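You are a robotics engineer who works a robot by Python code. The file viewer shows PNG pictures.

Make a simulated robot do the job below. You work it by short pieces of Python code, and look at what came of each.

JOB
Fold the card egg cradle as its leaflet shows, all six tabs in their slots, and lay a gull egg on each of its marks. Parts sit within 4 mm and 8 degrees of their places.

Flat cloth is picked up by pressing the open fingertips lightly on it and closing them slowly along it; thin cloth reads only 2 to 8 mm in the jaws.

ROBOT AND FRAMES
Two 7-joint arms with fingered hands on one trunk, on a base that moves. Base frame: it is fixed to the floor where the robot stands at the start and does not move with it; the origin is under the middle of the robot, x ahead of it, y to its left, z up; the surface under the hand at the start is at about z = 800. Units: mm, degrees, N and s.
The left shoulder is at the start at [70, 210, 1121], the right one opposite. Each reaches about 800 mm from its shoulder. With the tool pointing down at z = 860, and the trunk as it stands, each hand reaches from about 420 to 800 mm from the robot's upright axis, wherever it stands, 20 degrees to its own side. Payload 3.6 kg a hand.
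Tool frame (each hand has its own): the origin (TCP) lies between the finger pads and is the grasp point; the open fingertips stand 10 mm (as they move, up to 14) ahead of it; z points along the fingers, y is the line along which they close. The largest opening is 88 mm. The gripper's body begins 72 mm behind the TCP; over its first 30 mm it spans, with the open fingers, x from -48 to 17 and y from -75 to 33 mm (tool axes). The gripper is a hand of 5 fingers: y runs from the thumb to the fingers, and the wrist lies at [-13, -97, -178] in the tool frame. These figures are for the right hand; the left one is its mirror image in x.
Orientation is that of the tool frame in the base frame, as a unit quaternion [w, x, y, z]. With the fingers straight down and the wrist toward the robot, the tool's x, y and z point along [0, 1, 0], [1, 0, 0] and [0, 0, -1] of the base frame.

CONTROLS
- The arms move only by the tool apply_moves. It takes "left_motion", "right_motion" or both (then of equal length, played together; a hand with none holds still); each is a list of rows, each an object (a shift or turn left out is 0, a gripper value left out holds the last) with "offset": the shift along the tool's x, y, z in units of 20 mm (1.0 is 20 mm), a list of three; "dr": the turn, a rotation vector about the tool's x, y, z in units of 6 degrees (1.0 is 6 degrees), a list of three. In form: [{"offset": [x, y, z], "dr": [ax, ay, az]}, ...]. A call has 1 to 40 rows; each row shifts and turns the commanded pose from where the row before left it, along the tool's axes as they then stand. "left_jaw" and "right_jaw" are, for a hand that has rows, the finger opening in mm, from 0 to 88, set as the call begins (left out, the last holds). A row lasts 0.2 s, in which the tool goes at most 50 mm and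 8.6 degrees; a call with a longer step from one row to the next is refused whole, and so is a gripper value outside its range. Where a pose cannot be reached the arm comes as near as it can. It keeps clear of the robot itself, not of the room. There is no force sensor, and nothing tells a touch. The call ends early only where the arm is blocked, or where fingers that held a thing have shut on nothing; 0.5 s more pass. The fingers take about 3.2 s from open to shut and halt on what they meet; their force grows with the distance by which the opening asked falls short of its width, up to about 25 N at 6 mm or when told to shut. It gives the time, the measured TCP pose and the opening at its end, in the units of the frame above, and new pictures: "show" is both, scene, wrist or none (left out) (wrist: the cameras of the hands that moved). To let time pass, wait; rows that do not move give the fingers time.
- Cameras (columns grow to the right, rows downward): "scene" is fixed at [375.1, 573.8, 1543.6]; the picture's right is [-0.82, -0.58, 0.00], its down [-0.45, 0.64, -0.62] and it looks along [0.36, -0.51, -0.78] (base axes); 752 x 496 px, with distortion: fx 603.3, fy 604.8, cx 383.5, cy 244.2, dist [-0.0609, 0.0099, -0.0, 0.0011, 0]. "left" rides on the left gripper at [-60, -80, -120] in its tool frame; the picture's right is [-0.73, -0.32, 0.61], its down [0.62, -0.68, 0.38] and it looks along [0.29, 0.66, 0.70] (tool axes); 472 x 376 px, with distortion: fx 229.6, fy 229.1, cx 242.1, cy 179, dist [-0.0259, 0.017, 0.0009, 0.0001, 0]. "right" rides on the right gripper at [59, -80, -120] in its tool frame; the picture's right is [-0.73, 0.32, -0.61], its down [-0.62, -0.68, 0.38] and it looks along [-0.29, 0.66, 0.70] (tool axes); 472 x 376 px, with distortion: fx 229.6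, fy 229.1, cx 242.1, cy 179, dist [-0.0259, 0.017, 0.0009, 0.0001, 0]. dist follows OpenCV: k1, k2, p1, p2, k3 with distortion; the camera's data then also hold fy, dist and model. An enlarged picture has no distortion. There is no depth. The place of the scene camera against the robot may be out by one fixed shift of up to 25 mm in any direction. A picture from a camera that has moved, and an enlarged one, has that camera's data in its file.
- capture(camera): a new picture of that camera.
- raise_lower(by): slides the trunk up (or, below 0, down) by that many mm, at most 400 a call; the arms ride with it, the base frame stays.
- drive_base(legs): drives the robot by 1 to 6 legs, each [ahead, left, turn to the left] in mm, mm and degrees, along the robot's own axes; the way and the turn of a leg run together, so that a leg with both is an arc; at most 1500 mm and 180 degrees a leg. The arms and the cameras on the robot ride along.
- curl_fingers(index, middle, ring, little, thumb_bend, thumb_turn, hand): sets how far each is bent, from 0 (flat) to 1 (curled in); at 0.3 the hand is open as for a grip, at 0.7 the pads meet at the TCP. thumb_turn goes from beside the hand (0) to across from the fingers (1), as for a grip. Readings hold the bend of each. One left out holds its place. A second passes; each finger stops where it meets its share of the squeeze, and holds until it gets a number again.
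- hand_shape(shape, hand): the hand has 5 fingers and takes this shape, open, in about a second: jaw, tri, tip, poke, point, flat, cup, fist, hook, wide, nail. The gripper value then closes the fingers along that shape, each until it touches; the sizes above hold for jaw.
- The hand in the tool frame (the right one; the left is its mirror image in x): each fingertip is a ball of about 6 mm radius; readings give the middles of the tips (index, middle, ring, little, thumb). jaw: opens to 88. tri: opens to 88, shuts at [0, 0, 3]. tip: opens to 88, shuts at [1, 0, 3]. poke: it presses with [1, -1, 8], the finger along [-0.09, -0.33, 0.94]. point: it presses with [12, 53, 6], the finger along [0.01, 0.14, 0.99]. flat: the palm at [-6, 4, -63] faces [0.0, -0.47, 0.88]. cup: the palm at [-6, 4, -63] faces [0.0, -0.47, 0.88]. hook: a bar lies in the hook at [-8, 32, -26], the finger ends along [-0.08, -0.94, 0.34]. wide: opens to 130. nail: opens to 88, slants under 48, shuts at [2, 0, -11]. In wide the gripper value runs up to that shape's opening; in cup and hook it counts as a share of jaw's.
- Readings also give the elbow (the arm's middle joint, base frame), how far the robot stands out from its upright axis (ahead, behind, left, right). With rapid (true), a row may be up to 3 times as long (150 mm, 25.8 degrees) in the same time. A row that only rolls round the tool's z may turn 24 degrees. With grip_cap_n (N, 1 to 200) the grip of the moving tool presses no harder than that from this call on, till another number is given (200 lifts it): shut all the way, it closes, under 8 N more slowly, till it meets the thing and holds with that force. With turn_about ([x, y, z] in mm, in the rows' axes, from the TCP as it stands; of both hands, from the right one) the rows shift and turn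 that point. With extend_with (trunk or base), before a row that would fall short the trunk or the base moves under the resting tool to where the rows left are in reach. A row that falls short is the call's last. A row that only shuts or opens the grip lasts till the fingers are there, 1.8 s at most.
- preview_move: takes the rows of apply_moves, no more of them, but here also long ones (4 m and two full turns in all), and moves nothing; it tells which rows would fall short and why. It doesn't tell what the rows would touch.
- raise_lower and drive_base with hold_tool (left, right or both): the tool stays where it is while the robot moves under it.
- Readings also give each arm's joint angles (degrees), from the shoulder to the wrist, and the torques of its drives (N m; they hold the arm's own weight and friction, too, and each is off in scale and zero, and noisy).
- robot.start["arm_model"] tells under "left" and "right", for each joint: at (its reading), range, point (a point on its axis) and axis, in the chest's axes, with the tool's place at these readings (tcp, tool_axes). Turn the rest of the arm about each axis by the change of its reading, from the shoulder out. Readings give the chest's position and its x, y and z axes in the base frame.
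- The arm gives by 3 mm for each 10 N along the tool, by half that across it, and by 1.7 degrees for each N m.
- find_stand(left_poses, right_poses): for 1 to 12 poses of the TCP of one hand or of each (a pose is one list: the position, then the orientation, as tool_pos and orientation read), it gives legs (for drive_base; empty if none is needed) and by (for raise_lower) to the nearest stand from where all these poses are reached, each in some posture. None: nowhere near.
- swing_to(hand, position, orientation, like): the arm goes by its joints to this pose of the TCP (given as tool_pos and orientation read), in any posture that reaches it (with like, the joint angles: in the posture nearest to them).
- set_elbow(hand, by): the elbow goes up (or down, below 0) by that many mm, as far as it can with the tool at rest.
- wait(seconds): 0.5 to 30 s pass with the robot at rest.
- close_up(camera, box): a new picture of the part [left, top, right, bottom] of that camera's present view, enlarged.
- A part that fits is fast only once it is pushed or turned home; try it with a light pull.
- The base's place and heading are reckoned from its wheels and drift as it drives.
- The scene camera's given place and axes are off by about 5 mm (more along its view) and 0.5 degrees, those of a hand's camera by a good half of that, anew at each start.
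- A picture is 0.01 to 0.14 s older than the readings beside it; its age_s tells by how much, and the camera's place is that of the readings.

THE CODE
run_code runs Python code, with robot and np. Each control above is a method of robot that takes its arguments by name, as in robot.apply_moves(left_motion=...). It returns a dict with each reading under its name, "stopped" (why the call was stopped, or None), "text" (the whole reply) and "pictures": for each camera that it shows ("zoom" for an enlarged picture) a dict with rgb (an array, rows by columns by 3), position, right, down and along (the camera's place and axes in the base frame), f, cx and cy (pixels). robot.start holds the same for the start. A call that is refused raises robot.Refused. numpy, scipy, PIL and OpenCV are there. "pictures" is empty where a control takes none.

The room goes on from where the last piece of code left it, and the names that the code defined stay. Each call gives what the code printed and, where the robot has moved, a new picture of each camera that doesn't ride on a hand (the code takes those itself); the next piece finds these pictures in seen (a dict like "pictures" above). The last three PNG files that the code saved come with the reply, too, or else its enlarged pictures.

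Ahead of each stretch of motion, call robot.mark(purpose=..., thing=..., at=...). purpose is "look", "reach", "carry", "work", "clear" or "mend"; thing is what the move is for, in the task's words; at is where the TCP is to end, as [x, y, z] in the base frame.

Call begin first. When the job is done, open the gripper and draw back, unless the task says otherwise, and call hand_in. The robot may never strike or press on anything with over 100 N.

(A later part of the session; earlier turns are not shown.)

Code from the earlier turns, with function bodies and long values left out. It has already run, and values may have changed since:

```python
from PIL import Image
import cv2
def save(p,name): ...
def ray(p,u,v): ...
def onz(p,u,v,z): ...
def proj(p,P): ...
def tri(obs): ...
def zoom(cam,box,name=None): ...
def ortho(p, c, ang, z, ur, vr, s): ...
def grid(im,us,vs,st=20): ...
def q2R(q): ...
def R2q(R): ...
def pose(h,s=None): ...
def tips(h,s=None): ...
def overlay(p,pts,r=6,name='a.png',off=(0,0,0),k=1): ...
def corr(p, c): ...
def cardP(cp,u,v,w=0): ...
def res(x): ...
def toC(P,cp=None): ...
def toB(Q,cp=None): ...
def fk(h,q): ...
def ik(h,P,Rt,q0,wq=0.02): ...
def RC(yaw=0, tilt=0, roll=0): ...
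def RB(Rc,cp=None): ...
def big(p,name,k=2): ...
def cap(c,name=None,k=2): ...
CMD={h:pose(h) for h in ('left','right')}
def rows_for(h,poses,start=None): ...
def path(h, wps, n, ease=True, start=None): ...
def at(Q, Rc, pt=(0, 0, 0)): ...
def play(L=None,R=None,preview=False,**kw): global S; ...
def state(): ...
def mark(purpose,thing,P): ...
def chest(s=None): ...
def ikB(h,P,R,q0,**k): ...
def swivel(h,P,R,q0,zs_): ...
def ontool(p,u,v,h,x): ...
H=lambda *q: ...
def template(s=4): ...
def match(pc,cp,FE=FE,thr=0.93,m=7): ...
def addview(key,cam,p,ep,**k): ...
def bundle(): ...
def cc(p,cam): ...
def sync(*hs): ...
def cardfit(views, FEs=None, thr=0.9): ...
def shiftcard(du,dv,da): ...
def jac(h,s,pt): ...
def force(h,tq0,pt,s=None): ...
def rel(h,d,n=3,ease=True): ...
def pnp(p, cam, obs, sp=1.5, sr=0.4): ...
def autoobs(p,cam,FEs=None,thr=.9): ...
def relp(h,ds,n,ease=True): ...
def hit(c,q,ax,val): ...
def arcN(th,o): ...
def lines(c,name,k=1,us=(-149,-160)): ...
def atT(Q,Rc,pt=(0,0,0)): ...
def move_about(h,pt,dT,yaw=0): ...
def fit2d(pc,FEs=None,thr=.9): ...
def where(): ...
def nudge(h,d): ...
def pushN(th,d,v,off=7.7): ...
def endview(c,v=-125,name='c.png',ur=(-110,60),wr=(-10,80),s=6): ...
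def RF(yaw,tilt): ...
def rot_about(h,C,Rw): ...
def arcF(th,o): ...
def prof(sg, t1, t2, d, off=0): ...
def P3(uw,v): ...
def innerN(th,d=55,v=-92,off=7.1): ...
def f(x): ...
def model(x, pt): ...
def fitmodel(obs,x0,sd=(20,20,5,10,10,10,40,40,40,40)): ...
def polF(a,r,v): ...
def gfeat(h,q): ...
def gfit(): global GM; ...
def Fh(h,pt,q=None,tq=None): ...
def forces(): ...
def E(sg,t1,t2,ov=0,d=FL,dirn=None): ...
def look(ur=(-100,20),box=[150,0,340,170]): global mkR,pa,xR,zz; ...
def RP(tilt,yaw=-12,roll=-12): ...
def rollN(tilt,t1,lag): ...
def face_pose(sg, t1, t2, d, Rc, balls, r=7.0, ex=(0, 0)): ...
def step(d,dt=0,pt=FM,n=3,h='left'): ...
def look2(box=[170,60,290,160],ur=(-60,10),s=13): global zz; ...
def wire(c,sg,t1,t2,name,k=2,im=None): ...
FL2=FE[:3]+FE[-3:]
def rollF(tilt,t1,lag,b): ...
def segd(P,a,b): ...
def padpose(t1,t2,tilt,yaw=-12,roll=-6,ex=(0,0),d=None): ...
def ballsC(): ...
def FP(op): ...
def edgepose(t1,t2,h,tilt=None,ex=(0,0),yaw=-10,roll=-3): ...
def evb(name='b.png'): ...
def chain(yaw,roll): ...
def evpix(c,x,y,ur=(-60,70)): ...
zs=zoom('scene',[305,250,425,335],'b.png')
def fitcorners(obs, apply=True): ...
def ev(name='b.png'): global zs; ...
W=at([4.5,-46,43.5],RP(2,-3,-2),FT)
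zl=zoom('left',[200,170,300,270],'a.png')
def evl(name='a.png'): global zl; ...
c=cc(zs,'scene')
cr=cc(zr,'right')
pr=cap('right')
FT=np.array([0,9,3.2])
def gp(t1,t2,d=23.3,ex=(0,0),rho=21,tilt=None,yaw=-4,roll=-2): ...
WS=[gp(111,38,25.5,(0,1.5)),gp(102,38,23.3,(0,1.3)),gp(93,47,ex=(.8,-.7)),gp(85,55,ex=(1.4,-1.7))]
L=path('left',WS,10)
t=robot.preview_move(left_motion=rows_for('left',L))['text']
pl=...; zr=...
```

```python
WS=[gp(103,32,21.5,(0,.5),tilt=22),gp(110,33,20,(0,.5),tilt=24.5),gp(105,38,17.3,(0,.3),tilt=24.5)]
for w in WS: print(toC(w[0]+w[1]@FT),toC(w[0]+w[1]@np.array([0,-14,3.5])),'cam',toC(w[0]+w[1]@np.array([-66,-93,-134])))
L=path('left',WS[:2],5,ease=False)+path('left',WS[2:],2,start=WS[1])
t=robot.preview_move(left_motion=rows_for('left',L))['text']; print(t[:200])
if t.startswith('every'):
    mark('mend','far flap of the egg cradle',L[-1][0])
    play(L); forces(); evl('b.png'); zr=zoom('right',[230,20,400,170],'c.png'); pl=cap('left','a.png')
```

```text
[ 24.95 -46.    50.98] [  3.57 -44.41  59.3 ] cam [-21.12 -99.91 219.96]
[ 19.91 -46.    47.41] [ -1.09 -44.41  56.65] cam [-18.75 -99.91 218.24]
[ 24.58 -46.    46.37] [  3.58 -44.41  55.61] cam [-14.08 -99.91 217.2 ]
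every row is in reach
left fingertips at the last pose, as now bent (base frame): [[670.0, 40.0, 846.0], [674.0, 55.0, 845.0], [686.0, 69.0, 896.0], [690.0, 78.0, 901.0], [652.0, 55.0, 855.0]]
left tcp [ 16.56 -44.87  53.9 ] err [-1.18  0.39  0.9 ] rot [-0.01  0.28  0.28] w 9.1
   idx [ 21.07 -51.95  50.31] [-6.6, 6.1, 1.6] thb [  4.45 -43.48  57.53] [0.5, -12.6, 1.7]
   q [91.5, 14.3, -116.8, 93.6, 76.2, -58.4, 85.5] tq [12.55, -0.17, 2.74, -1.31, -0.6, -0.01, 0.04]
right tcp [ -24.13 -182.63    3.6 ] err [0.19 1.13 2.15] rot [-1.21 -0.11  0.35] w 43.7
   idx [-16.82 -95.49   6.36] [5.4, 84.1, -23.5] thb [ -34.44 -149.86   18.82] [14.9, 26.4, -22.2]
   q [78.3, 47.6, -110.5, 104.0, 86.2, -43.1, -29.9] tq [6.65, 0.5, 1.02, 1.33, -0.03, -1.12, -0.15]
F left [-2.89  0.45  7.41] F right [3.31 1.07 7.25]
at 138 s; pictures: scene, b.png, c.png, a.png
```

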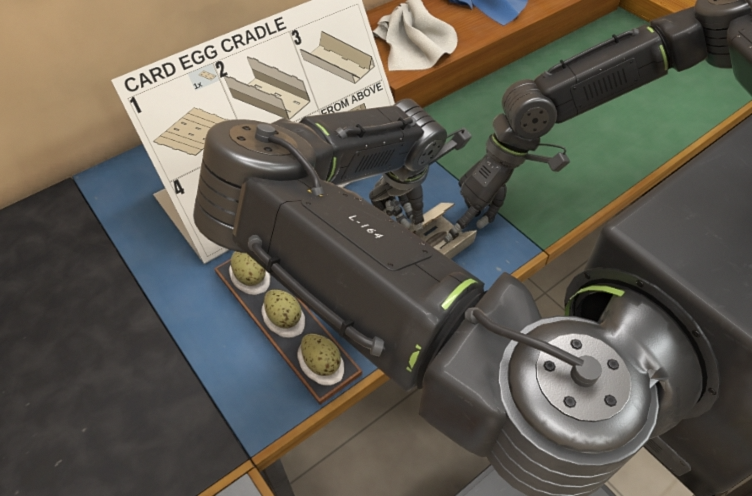

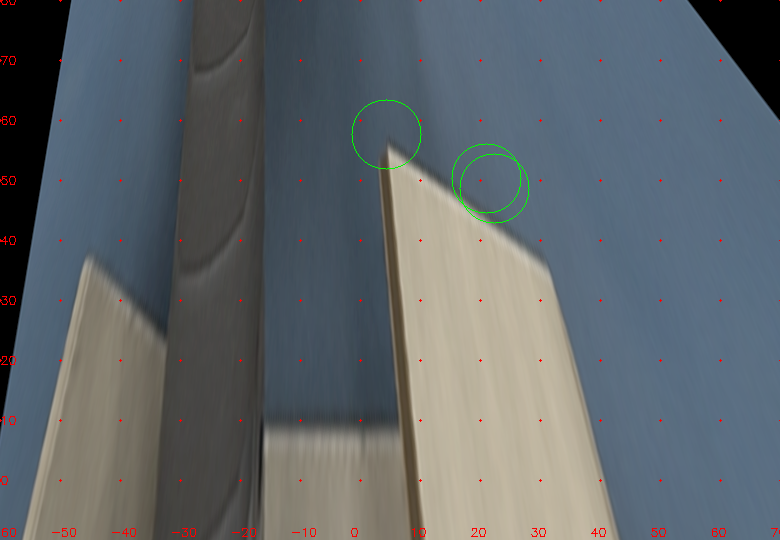

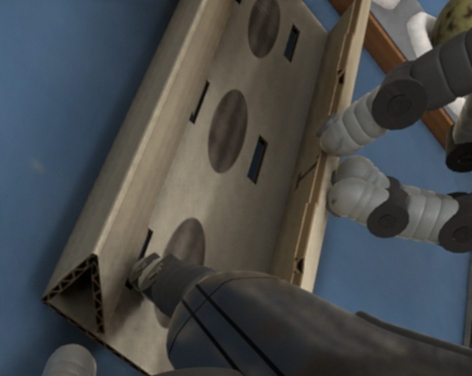

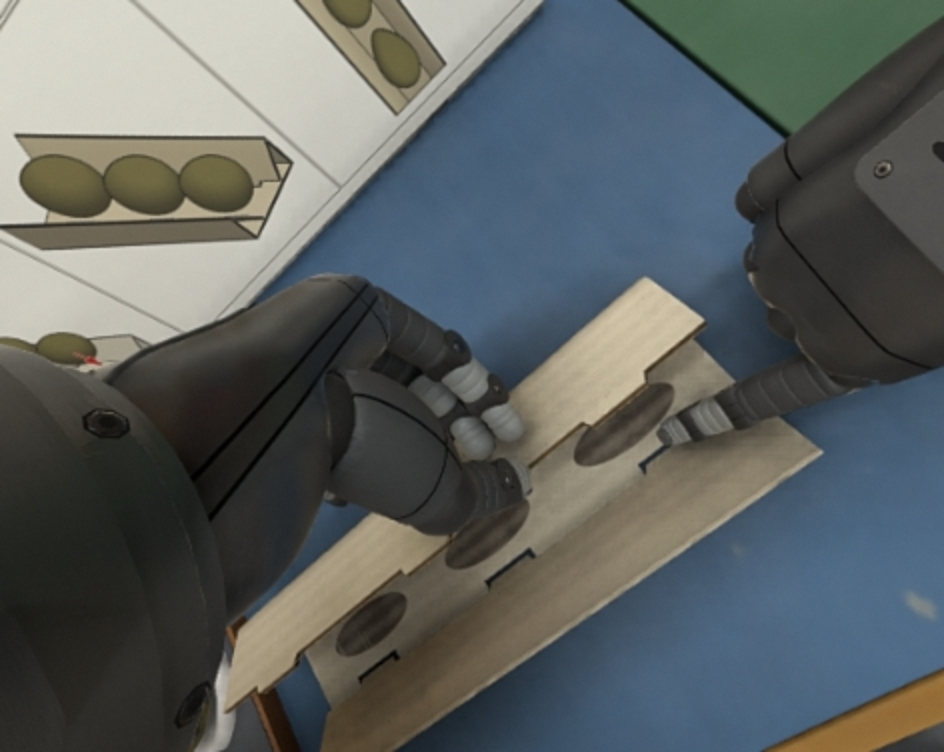

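```python
TH=np.array([0.5,-12.6,1.7])
WS=[step(d,dt=dt,pt=TH,n=1)[-1] for d,dt in [([6.3,0,2.0],-1.5),([16.5,0,2.3],-3),([21.6,0,-0.3],-3)]]
L=path('left',WS,7)
mark('work','far flap of the egg cradle',L[-1][0])
play(L); forces(); evl('b.png'); zr=zoom('right',[230,20,400,170],'c.png'); pl=cap('left','a.png')
```

```text
STOPPED stopped in row 7 (left hand): the held thing left the tool; the commanded pose is now the measured one
time: 140.3
left_tool_pos: [683.9, 45.8, 860.3]
left_orientation: [-0.138, 0.794, 0.575, -0.139]
left_gripper_width: 6.3
left_shape: tri
left_bend: [0.67, 0.67, 0.95, 0.96, 0.68, 1.0]
left_fingertips: [[-7.3, 8.3, 2.8], [7.0, 10.8, 2.9], [21.1, -6.4, -46.9], [30.3, -8.0, -52.0], [0.2, -9.1, 1.6]]
left_joint angles: [91.7, 14.0, -116.1, 90.8, 75.6, -58.1, 83.7]
left_joint torques: [11.9, 0.38, 1.88, -0.76, -0.73, -0.02, -0.06]
left_elbow: [653.9, 335.9, 1184.1]
right_tool_pos: [591.6, -71.1, 804.5]
right_orientation: [-0.02, 0.201, 0.973, -0.112]
right_gripper_width: 41.5
right_shape: fingers
r
left tcp [ 36.65 -45.49  60.7 ] err [-2.87 -0.23  7.36] rot [ 0.85 -0.19  0.15] w 6.3
   idx [ 42.85 -53.47  55.42] [-7.3, 8.3, 2.8] thb [ 27.65 -44.68  62.66] [0.2, -9.1, 1.6]
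   q [91.7, 14.0, -116.1, 90.8, 75.6, -58.1, 83.7] tq [11.9, 0.38, 1.88, -0.76, -0.73, -0.02, -0.06]
right tcp [ -23.65 -181.68    4.9 ] err [0.67 2.08 3.45] rot [-1.94 -0.13  0.92] w 41.5
   idx [-16.29 -96.38   6.2 ] [5.9, 82.9, -20.6] thb [ -33.71 -149.     20.47] [14.9, 26.4, -22.2]
   q [78.1, 48.0, -110.1, 104.1, 86.7, -42.6, -30.4] tq [9.27, 1.23, 2.67, 1.22, -0.14, -0.69, -0.03]
F left [-3.27  0.33  9.71] F right [1.75 2.72 2.82]
at 141 s; pictures: scene, b.png, c.png, a.png
```

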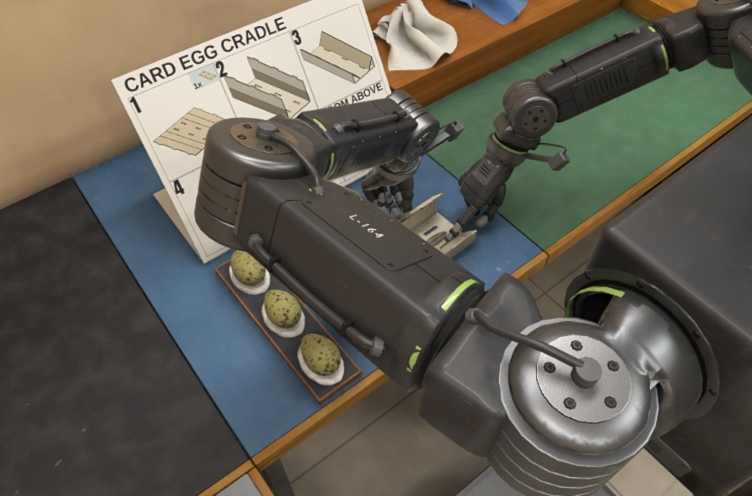

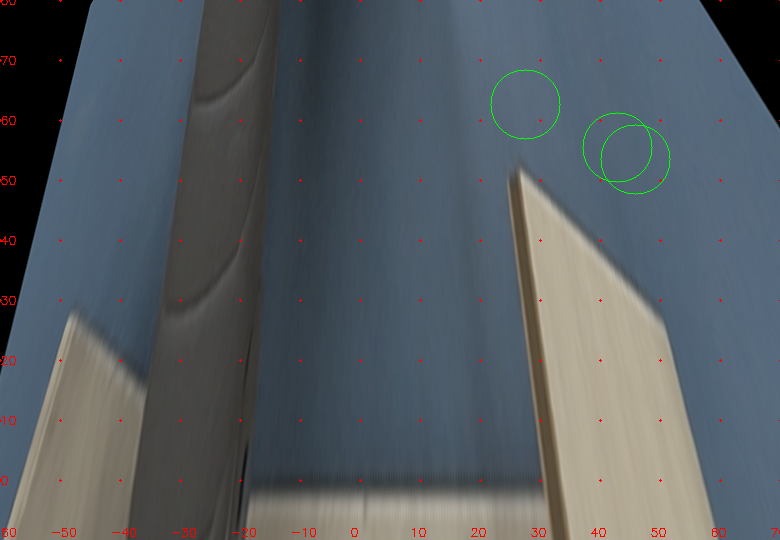

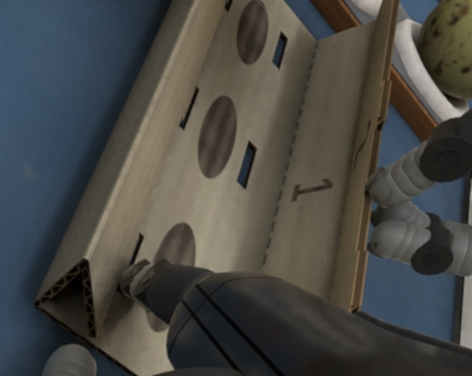

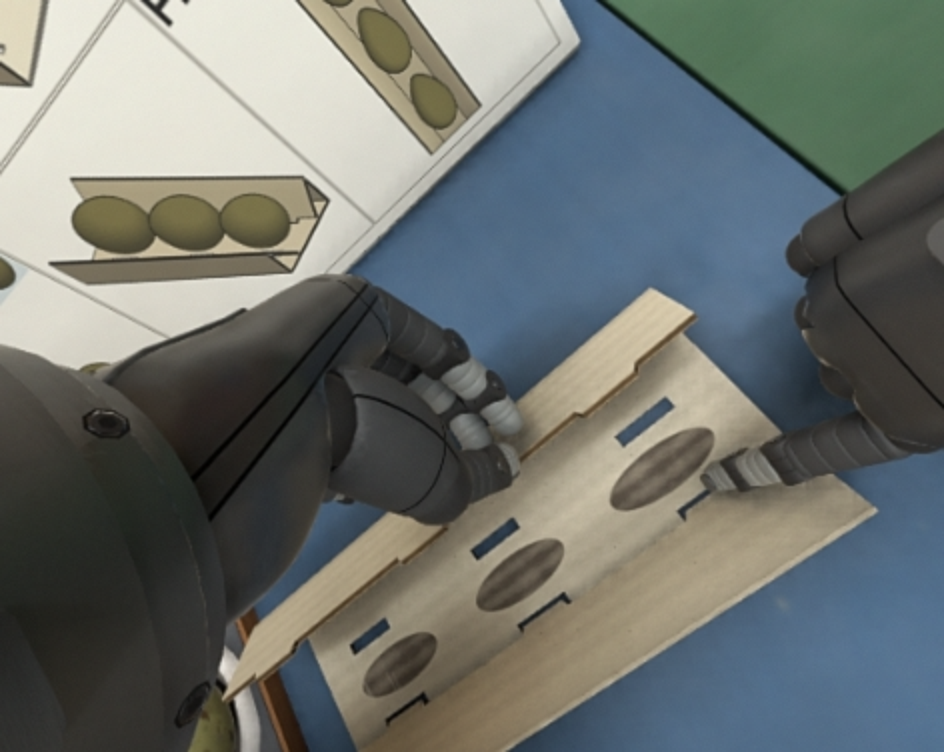

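```python
sync('left','right'); nudge('left',[1.2,0,-3.2]); nudge('right',[0,-0.5,-1.3])
TH=np.array([0.2,-9.1,1.6])
WS=[step(d,dt=dt,pt=TH,n=1)[-1] for d,dt in [([-1.3,0,-8],-6),([-4.5,0,-16.5],-19)]]
L=path('left',WS,8); Rr=rel('right',[0,-.6,-2],2); Rr+= [Rr[-1]]*6
mark('work','far flap of the egg cradle',L[-1][0])
play(L,Rr); forces(); evl('b.png'); zr=zoom('right',[230,20,400,170],'c.png'); pl=cap('left','a.png')
```

```text
left tcp [ 31.92 -45.98  44.1 ] err [-1.57 -0.49  0.06] rot [ 0.22 -0.01  0.36] w 7.1
   idx [ 39.44 -54.01  41.1 ] [-7.3, 8.3, 2.8] thb [ 23.96 -46.23  42.52] [-0.8, -7.8, 2.1]
   q [91.1, 13.3, -122.0, 103.3, 44.5, -62.6, 109.9] tq [13.68, 1.07, 2.92, -0.49, -0.69, -0.39, 0.06]
right tcp [ -23.63 -180.54    4.  ] err [0.02 2.24 2.4 ] rot [-0.59 -0.02 -0.24] w 41.1
   idx [-15.52 -97.88   6.21] [4.4, 80.5, -20.1] thb [ -33.85 -148.06   19.89] [14.9, 26.4, -22.2]
   q [77.8, 48.1, -110.0, 104.0, 87.0, -42.3, -31.0] tq [8.22, 1.61, 1.51, 0.66, -0.23, -0.91, -0.01]
F left [-3.03 -0.68  3.58] F right [1.56 2.5  5.71]
at 143 s; pictures: scene, b.png, c.png, a.png
```

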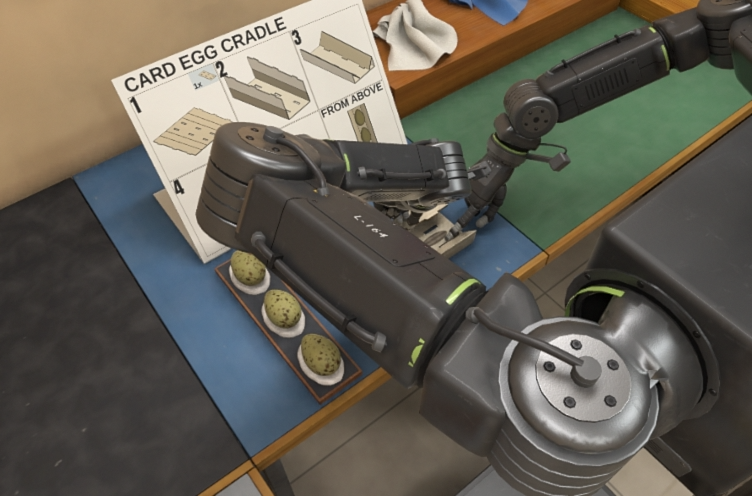

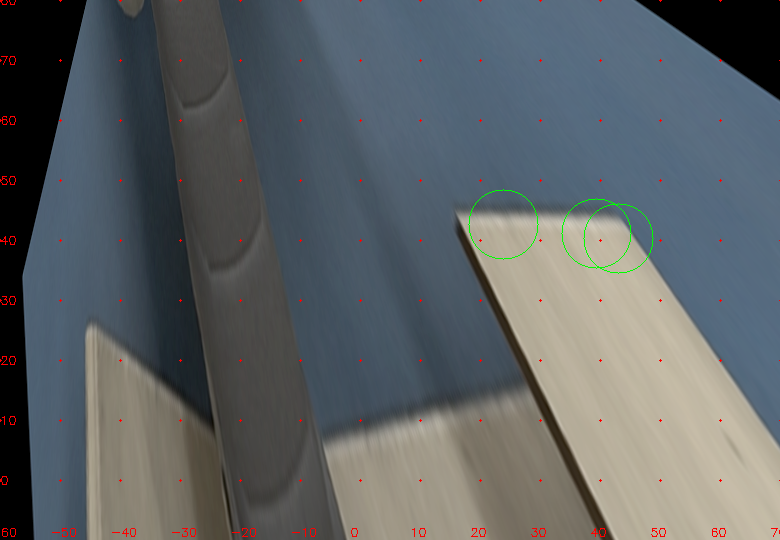

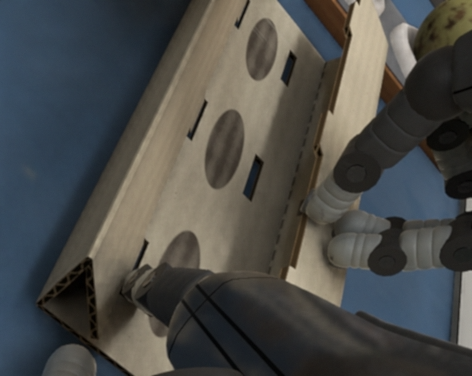

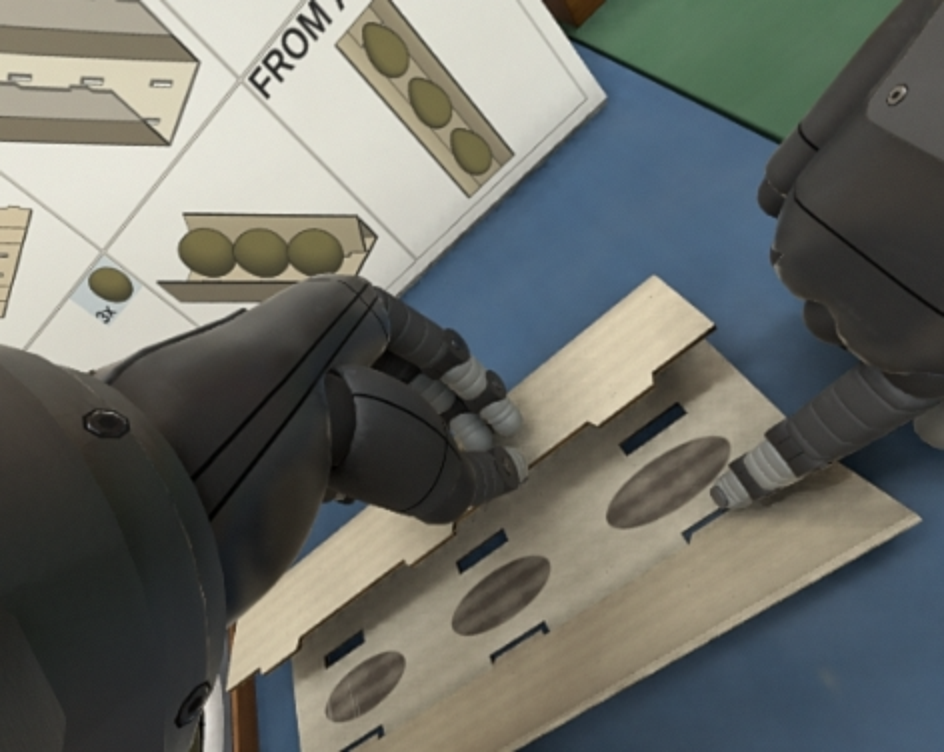

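```python
def refit(extra=[]):
    global pl,pr
    pl=cap('left'); pr=cap('right'); ob=[]
    for p,cam in ((pr,'right'),(pl,'left')):
        for P,q in autoobs(p,cam,FL2,thr=.82): ob.append((cc(p,cam),q,P)); print(cam,np.round(P,1),hit(cc(p,cam),q,2,2))
    if len(ob+extra)>=2: fitcorners(ob+extra)
refit(); refit()
mk,x=pnp(pl,'left',autoobs(pl,'left',FL2,thr=.82))
evl('b.png'); save(zl,'a.png'); state()
im=endview(mk(zl),v=-125,ur=(-60,70),name='c.png')
```

```text
right [19.  0.  2.] [23.06 -4.19  2.  ]
right [0. 0. 2.] [ 4.   -3.02  2.  ]
right [ 0.  79.9  2. ] [ 6.87 76.14  2.  ]
left [19.  0.  2.] [23.51 -2.9   2.  ]
left [0. 0. 2.] [ 4.56 -2.25  2.  ]
shift [ 4.28 -2.97 -1.86] res [ 0.22  0.6   0.28  0.04  0.    0.77 -0.23 -0.69 -0.28 -0.72]
card in table frame [-24.53  -9.16   0.  ] 0.8777515838382506
right [19.  0.  2.] [18.79 -0.56  2.  ]
right [0. 0. 2.] [-0.29  0.01  2.  ]
right [ 0.  79.9  2. ] [ 0.04 79.07  2.  ]
left [19.  0.  2.] [19.2   0.71  2.  ]
left [  0.  -79.9   2. ] [ -0.56 -78.33   2.  ]
left [0. 0. 2.] [0.23 0.83 2.  ]
shift [-0.1   0.31 -0.24] res [ 0.12  0.8   0.19  0.3   0.2   1.18 -0.29 -0.48  0.11 -1.28 -0.33 -0.51]
card in table frame [-24.64  -8.85   0.  ] 0.6328410211290851
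left cam [-0.53 -0.39 -0.79 -0.04 -0.12  0.08] card [ 0.81  1.76 -0.4 ] n 3 max 0.4
left tcp [ 29.31 -42.27  44.1 ] err [-1.56 -0.55  0.06] rot [ 0.22 -0.01  0.36] w 7.1
   idx [ 37.11 -50.03  41.1 ] [-7.3, 8.3, 2.8] thb [ 21.36 -42.82  42.52] [-0.8, -7.8, 2.1]
   q [91.1, 13.3, -122.0, 103.3, 44.5, -62.6, 109.9] tq [13.68, 1.07, 2.92, -0.49, -0.69, -0.39, 0.06]
right tcp [ -21.27 -178.79    4.  ] err [-0.07  2.24  2.4 ] rot [-0.59 -0.02 -0.24] w 41.1
   idx [-16.2  -95.88   6.21] [4.4, 80.5, -20.1] thb [ -32.68 -146.71   19.89] [14.9, 26.4, -22.2]
   q [77.8, 48.1, -110.0, 104.0, 87.0, -42.3, -31.0] tq [8.22, 1.61, 1.51, 0.66, -0.23, -0.91, -0.01]
at 143 s; pictures: b.png, a.png, c.png
```

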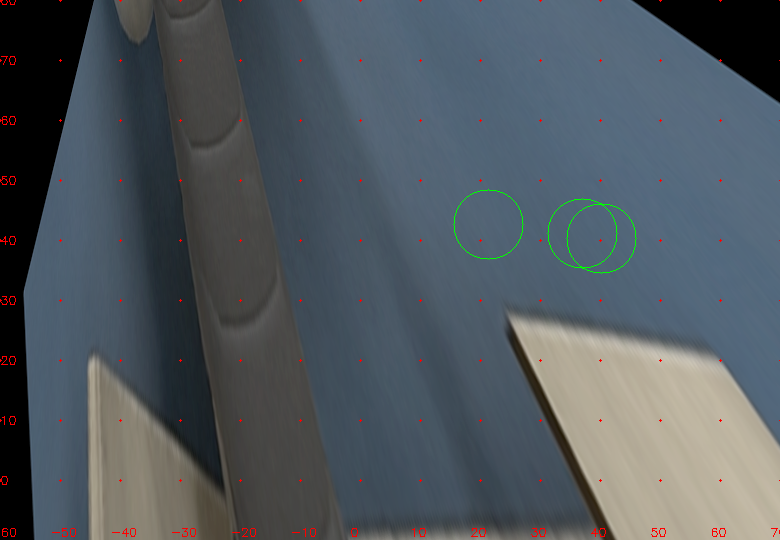

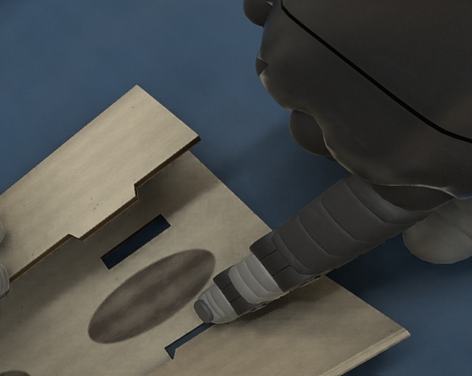

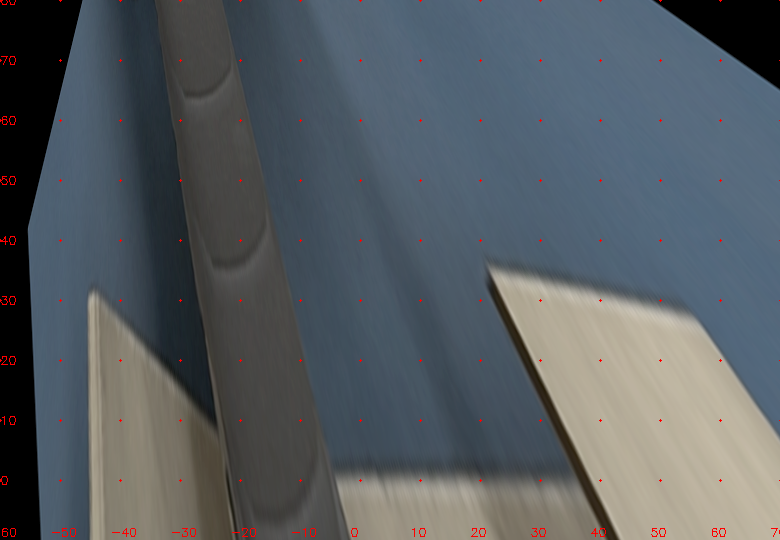

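```python
mark('work','far flap of the egg cradle',CMD['left'][0])
S=robot.curl_fingers(index=0.42,middle=0.42,hand='left'); state(); forces(); print(S['left_bend'],S['left_fingertips'])
def evp(name='b.png'):
    global pl,zl,mk
    pl=cap('left'); ob=autoobs(pl,'left',FL2,thr=.8); evl('b.png')
    if len(ob)>=2:
        mk,x=pnp(pl,'left',ob); im=endview(mk(zl),v=-125,ur=(-60,70),name=None)
        for b in toC(tips('left')[[0,1,4]]): cv2.circle(im,(int((b[0]+60)*6),int((80-b[2])*6)),35,(0,255,0),1)
        Image.fromarray(im).save(name)
evp(); zr=zoom('right',[230,20,400,170],'c.png'); pl=cap('left','a.png')
```

```text
left tcp [ 29.57 -42.09  44.4 ] err [-1.3  -0.37  0.36] rot [-0.04 -0.05  0.27] w 29.0
   idx [ 65.31 -48.59  39.54] [-4.9, 36.2, 3.0] thb [ 21.63 -42.65  42.79] [-0.8, -7.8, 2.1]
   q [91.2, 13.3, -122.0, 103.4, 44.4, -62.6, 110.0] tq [13.02, 0.05, 3.05, -0.86, -0.53, -0.3, 0.01]
right tcp [ -21.27 -178.79    4.  ] err [-0.07  2.24  2.4 ] rot [-0.59 -0.02 -0.24] w 41.1
   idx [-16.2  -95.88   6.21] [4.4, 80.5, -20.1] thb [ -32.68 -146.71   19.89] [14.9, 26.4, -22.2]
   q [77.8, 48.2, -110.0, 104.1, 87.0, -42.2, -31.0] tq [8.06, 1.42, 1.44, 0.4, -0.24, -0.88, -0.01]
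F left [-2.95 -0.18  4.79] F right [1.14 2.16 6.42]
[0.43, 0.42, 0.95, 0.96, 0.68, 1.0] [[-4.9, 36.2, 3.0], [9.4, 37.2, 2.7], [21.1, -6.4, -46.9], [30.3, -8.0, -52.0], [-0.8, -7.8, 2.1]]
left cam [-0.58 -0.42 -0.85 -0.03 -0.13  0.09] card [ 0.55  1.65 -0.35] n 3 max 0.4
at 144 s; pictures: scene, b.png, c.png, a.png
```

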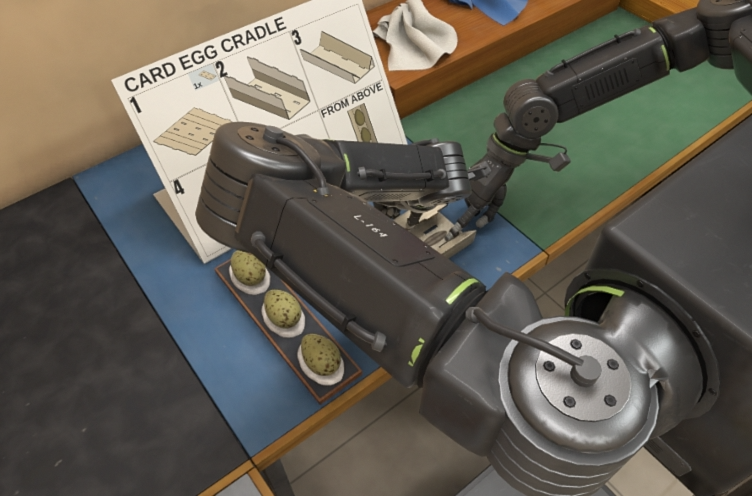

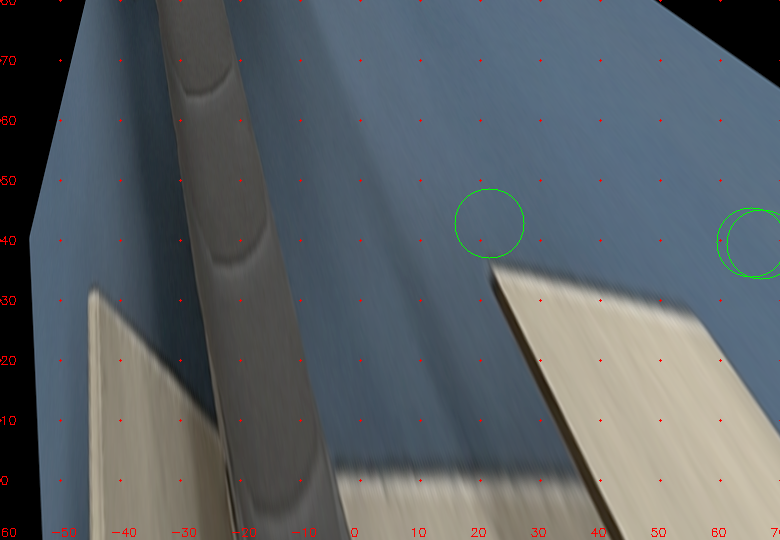

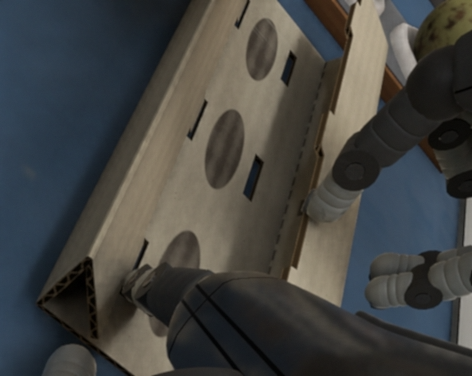

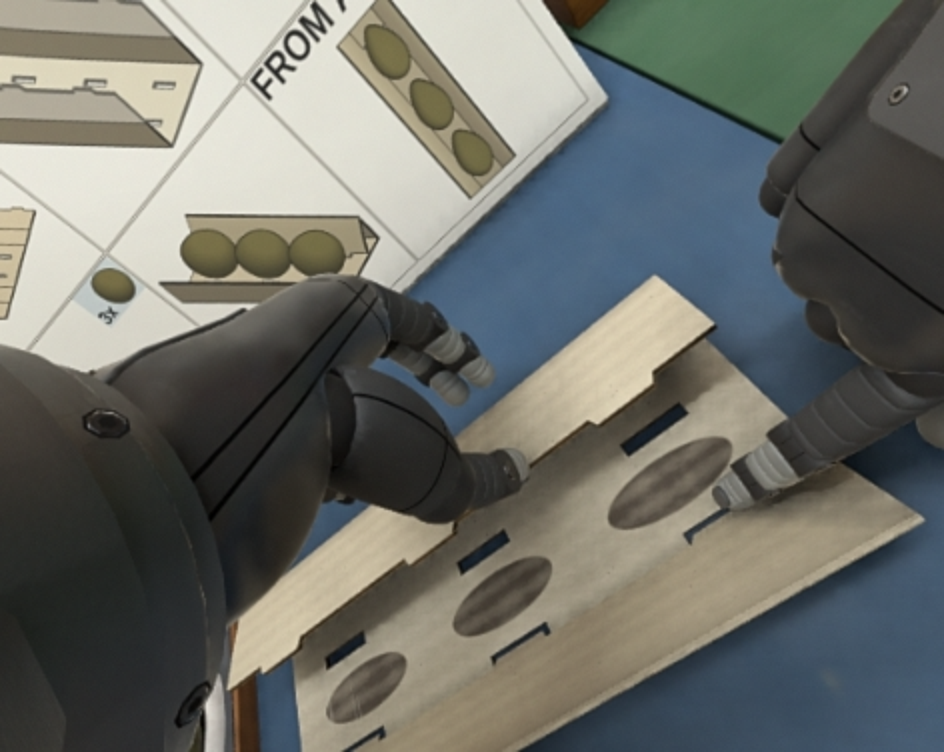

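```python
TH=np.array([-0.8,-7.8,2.1])
WS=[step(d,dt=dt,pt=TH,n=1)[-1] for d,dt in [([-3.9,0,-5.8],0),([-9.3,0,-14.2],0)]]
L=path('left',WS,6)
mark('work','far flap of the egg cradle',L[-1][0])
play(L); forces(); evp(); zr=zoom('right',[230,20,400,170],'c.png'); pl=cap('left','a.png')
```

```text
left tcp [ 20.86 -42.28  31.3 ] err [-0.7  -0.55  1.46] rot [-0.19 -0.02  0.37] w 29.0
   idx [ 56.61 -48.83  26.54] [-4.9, 36.2, 3.0] thb [ 12.93 -42.82  29.66] [-0.8, -7.8, 2.1]
   q [89.1, 13.2, -122.6, 103.7, 41.6, -63.3, 111.8] tq [13.08, 1.03, 2.86, -0.42, -0.67, -0.43, 0.05]
right tcp [ -21.24 -178.88    4.  ] err [-0.04  2.14  2.4 ] rot [-0.59 -0.02 -0.24] w 41.1
   idx [-15.52 -94.58   7.74] [3.9, 81.6, -21.9] thb [ -32.65 -146.8    19.89] [14.9, 26.4, -22.2]
   q [77.8, 48.2, -110.0, 104.1, 87.0, -42.2, -31.0] tq [7.66, 1.44, 1.36, 0.29, -0.33, -0.91, -0.02]
F left [-3.17 -0.75  4.22] F right [0.88 1.97 7.3 ]
at 146 s; pictures: scene, b.png, c.png, a.png
```

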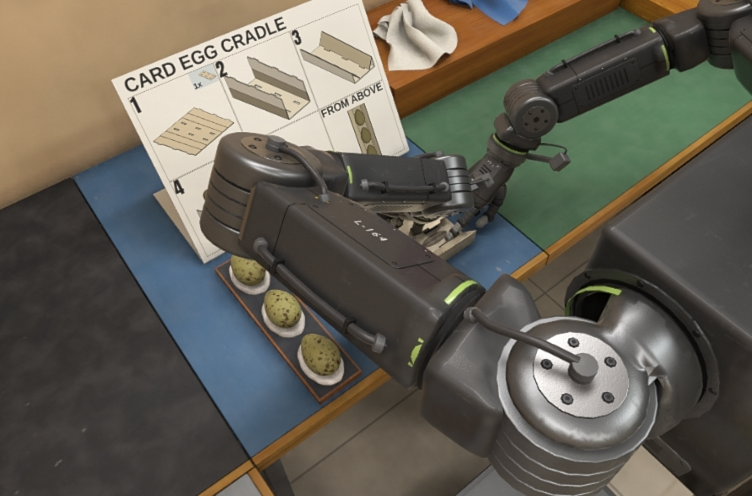

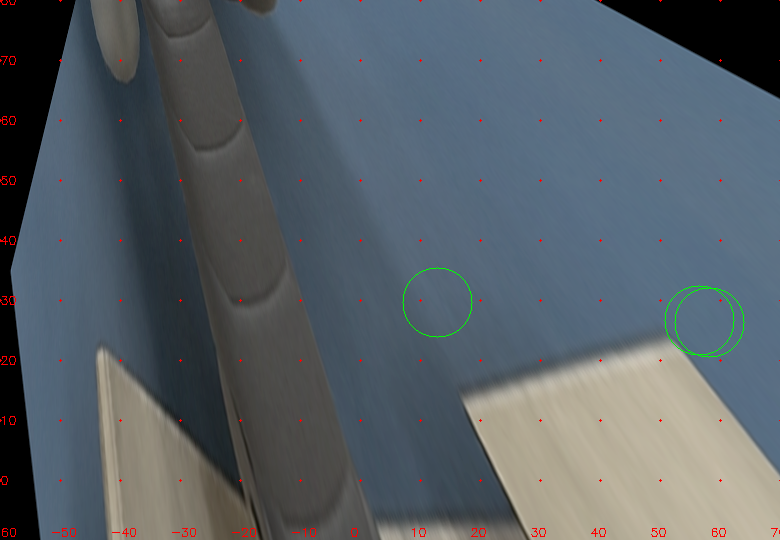

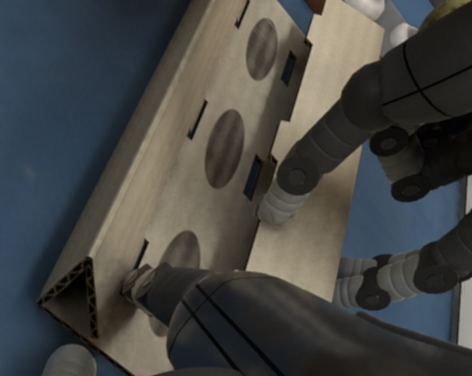

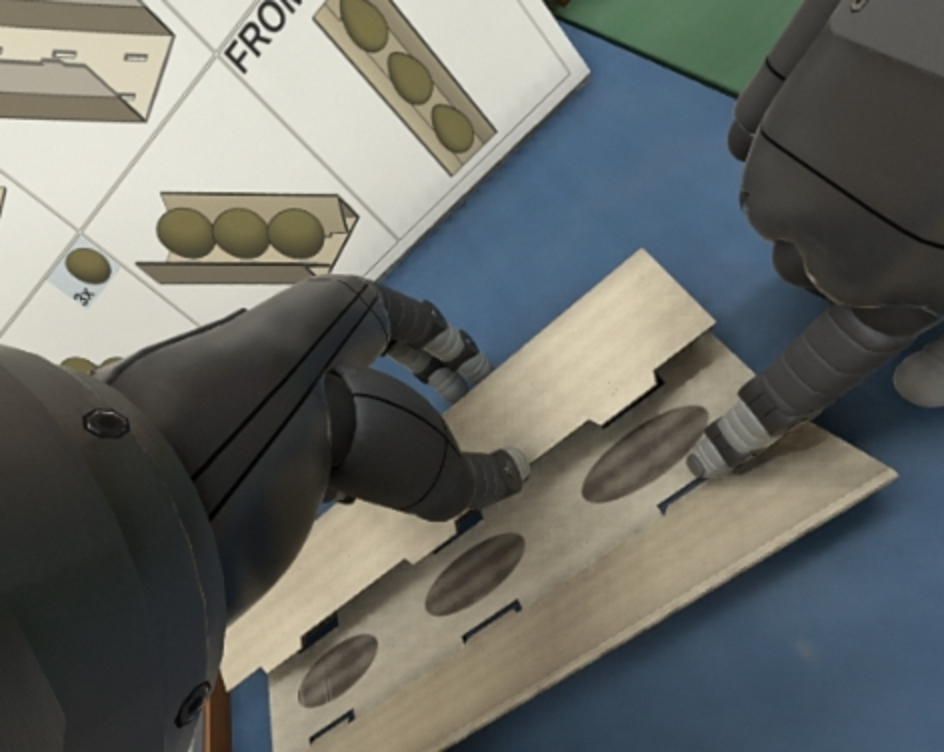

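```python
WS=[step(d,dt=dt,pt=TH,n=1)[-1] for d,dt in [([-1.5,0,-5.5],-1),([-1.2,0,-10.2],-2),([0.0,0,-12.8],-2.5)]]
L=path('left',WS,6); Rr=rel('right',[0,0,-1.5],2); Rr+=[Rr[-1]]*4
mark('work','far flap tabs into their slots',L[-1][0])
play(L,Rr); forces()
def evq(name='b.png'):
    evl(name); im=endview(mk(zl),v=-125,ur=(-60,70),name=None)
    for b in toC(tips('left')[[0,1,4]]): cv2.circle(im,(int((b[0]+60)*6),int((80-b[2])*6)),35,(0,255,0),1)
    Image.fromarray(im).save(name)
evq(); zr=zoom('right',[230,20,400,170],'c.png'); pl=cap('left','a.png')
```

```text
left tcp [ 19.67 -42.84  18.3 ] err [-1.82 -1.11  0.92] rot [-0.1   0.27  0.22] w 29.2
   idx [ 55.6  -49.29  15.01] [-4.9, 36.2, 3.0] thb [ 12.55 -42.35  15.48] [0.3, -7.1, 2.9]
   q [84.8, 13.6, -121.1, 103.1, 35.9, -66.2, 112.4] tq [12.98, -0.28, 3.49, -0.62, -0.72, -0.32, 0.09]
right tcp [ -20.88 -178.67    3.5 ] err [0.32 2.35 3.4 ] rot [-0.7  -0.   -0.25] w 41.1
   idx [-15.16 -94.38   7.4 ] [3.9, 81.6, -21.9] thb [ -32.29 -146.62   19.46] [14.9, 26.4, -22.2]
   q [77.7, 48.1, -109.9, 103.8, 87.2, -42.1, -31.4] tq [7.62, 1.23, 1.21, 0.31, -0.34, -0.84, -0.02]
F left [-3.76  0.44  4.47] F right [0.69 1.32 7.98]
at 148 s; pictures: scene, b.png, c.png, a.png
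```

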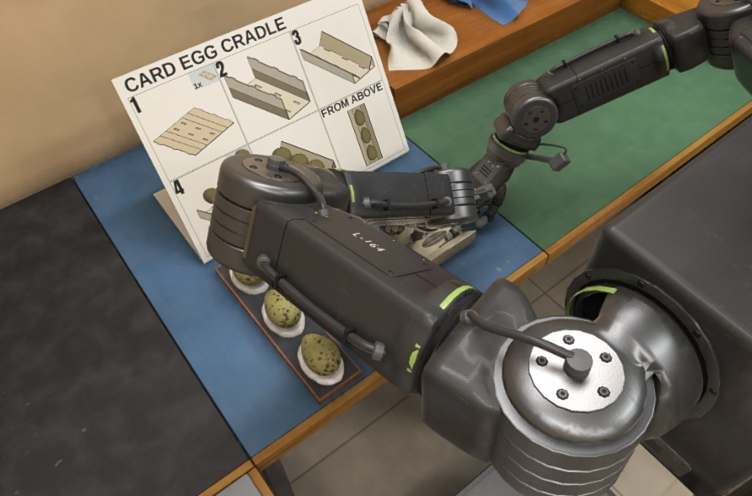

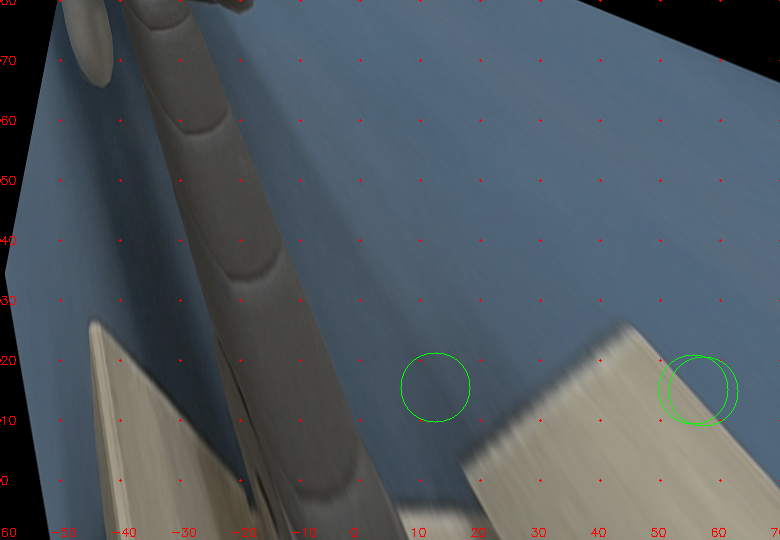

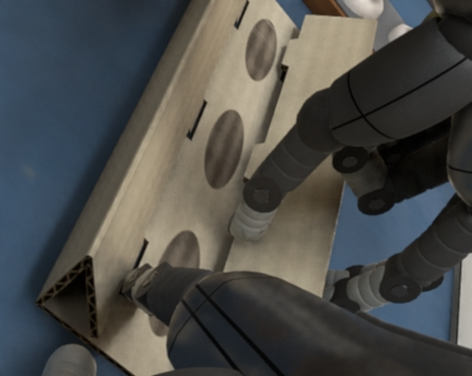

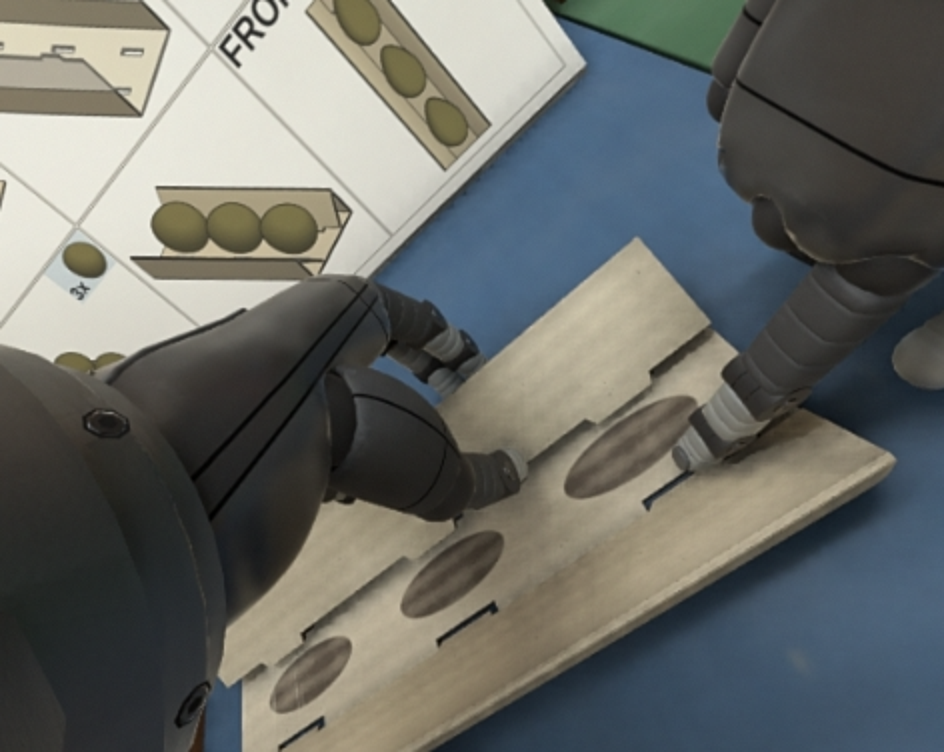

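```python
WS=[step(d,dt=dt,pt=TH,n=1)[-1] for d,dt in [([2.8,0,-2.3],0),([6.2,0,-4.4],0)]]
L=path('left',WS,5)
mark('work','far flap tabs into their slots',L[-1][0])
play(L); forces()
evq(); zr=zoom('right',[230,20,400,170],'c.png'); pl=cap('left','a.png')
```

```text
left tcp [ 25.75 -44.69  15.7 ] err [-1.94 -2.96  2.72] rot [0.04 0.09 0.22] w 30.0
   idx [ 61.67 -51.15  12.34] [-4.9, 36.2, 3.0] thb [ 18.07 -45.56  13.66] [-1.1, -7.6, 2.2]
   q [84.5, 13.5, -121.0, 101.6, 36.1, -65.2, 111.5] tq [11.96, 1.54, 2.32, -1.84, -0.57, -0.42, -0.03]
right tcp [ -21.01 -178.6     3.6 ] err [0.19 2.42 3.5 ] rot [-0.59 -0.02 -0.24] w 41.2
   idx [-14.52 -94.64   6.68] [3.1, 81.5, -21.2] thb [ -32.42 -146.52   19.49] [14.9, 26.4, -22.2]
   q [77.7, 48.0, -109.9, 103.7, 87.2, -42.1, -31.2] tq [7.15, 0.54, 1.07, 0.37, -0.27, -0.99, 0.02]
F left [-6.15 -0.16  9.37] F right [1.13 0.8  8.79]
at 149 s; pictures: scene, b.png, c.png, a.png
```

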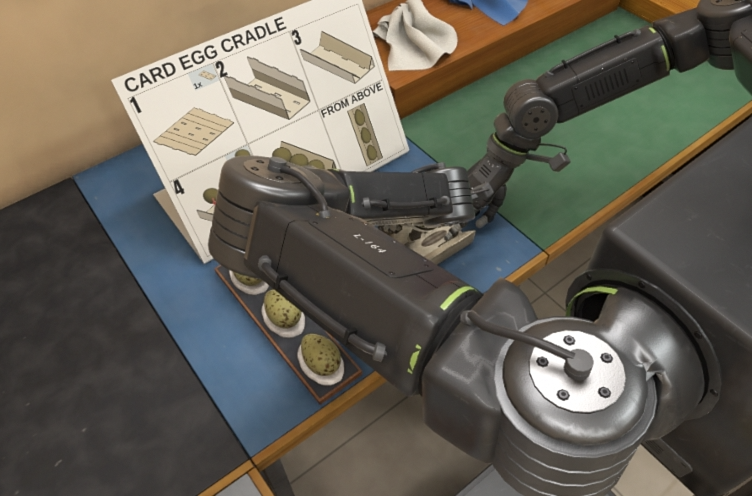

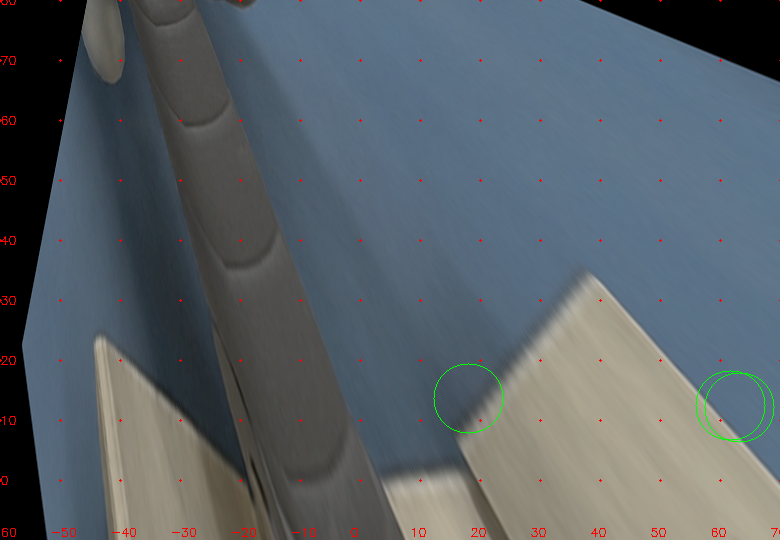

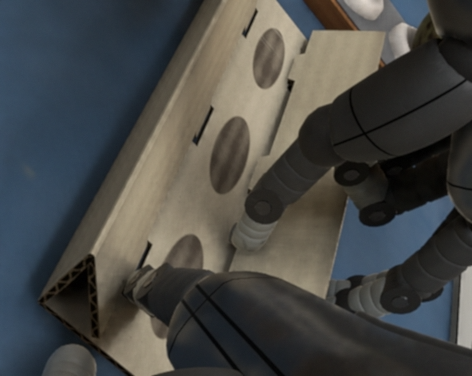

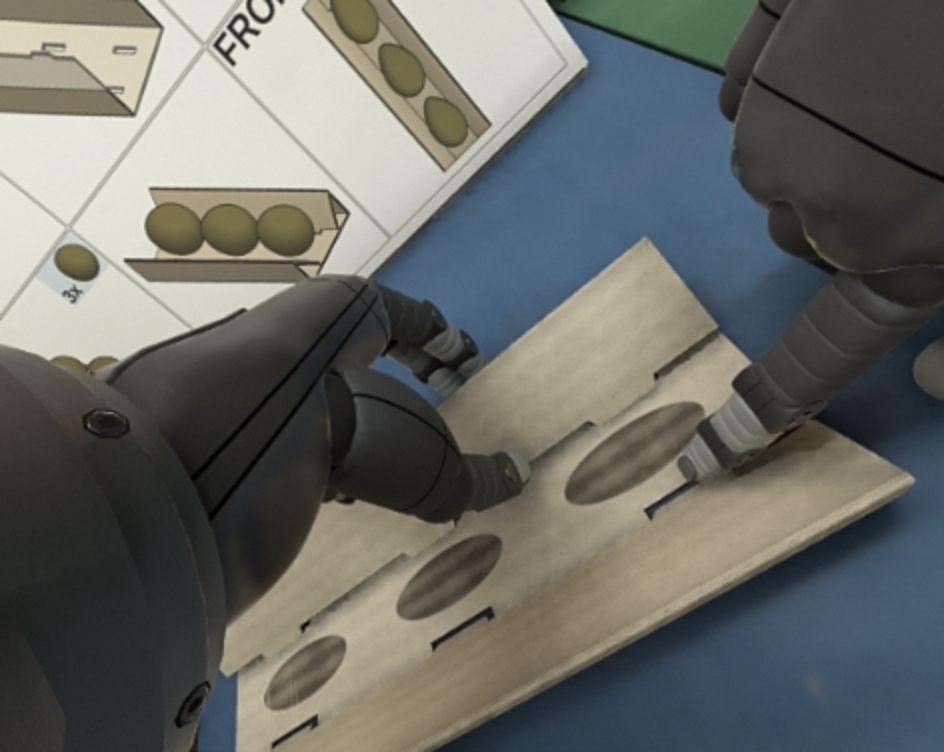

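```python
refit(); state()
z1=zoom('left',[270,140,390,230],'a.png'); z2=zoom('left',[105,270,215,360],'b.png'); zr=zoom('right',[300,20,360,80],'c.png')
```

```text
right [0. 0. 2.] [ 4.18 -0.95  2.  ]
right [ 0.  79.9  2. ] [ 6.83 80.26  2.  ]
shift [ 4.21 -0.29 -1.87] res [ 0.02  0.66 -0.02 -0.66]
card in table frame [-20.43  -9.09   0.  ] -1.2365504527642592
left tcp [ 22.98 -43.67  15.7 ] err [-1.84 -3.02  2.72] rot [0.04 0.09 0.22] w 30.0
   idx [ 59.09 -48.95  12.34] [-4.9, 36.2, 3.0] thb [ 15.34 -44.79  13.66] [-1.1, -7.6, 2.2]
   q [84.5, 13.5, -121.0, 101.6, 36.1, -65.2, 111.5] tq [11.96, 1.54, 2.32, -1.84, -0.57, -0.42, -0.03]
right tcp [ -19.38 -179.04    3.6 ] err [0.11 2.43 3.5 ] rot [-0.59 -0.02 -0.24] w 41.2
   idx [-15.63 -94.91   6.68] [3.1, 81.5, -21.2] thb [ -31.83 -147.35   19.49] [14.9, 26.4, -22.2]
   q [77.7, 48.0, -109.9, 103.7, 87.2, -42.1, -31.2] tq [7.15, 0.54, 1.07, 0.37, -0.27, -0.99, 0.02]
at 149 s; pictures: a.png, b.png, c.png
```

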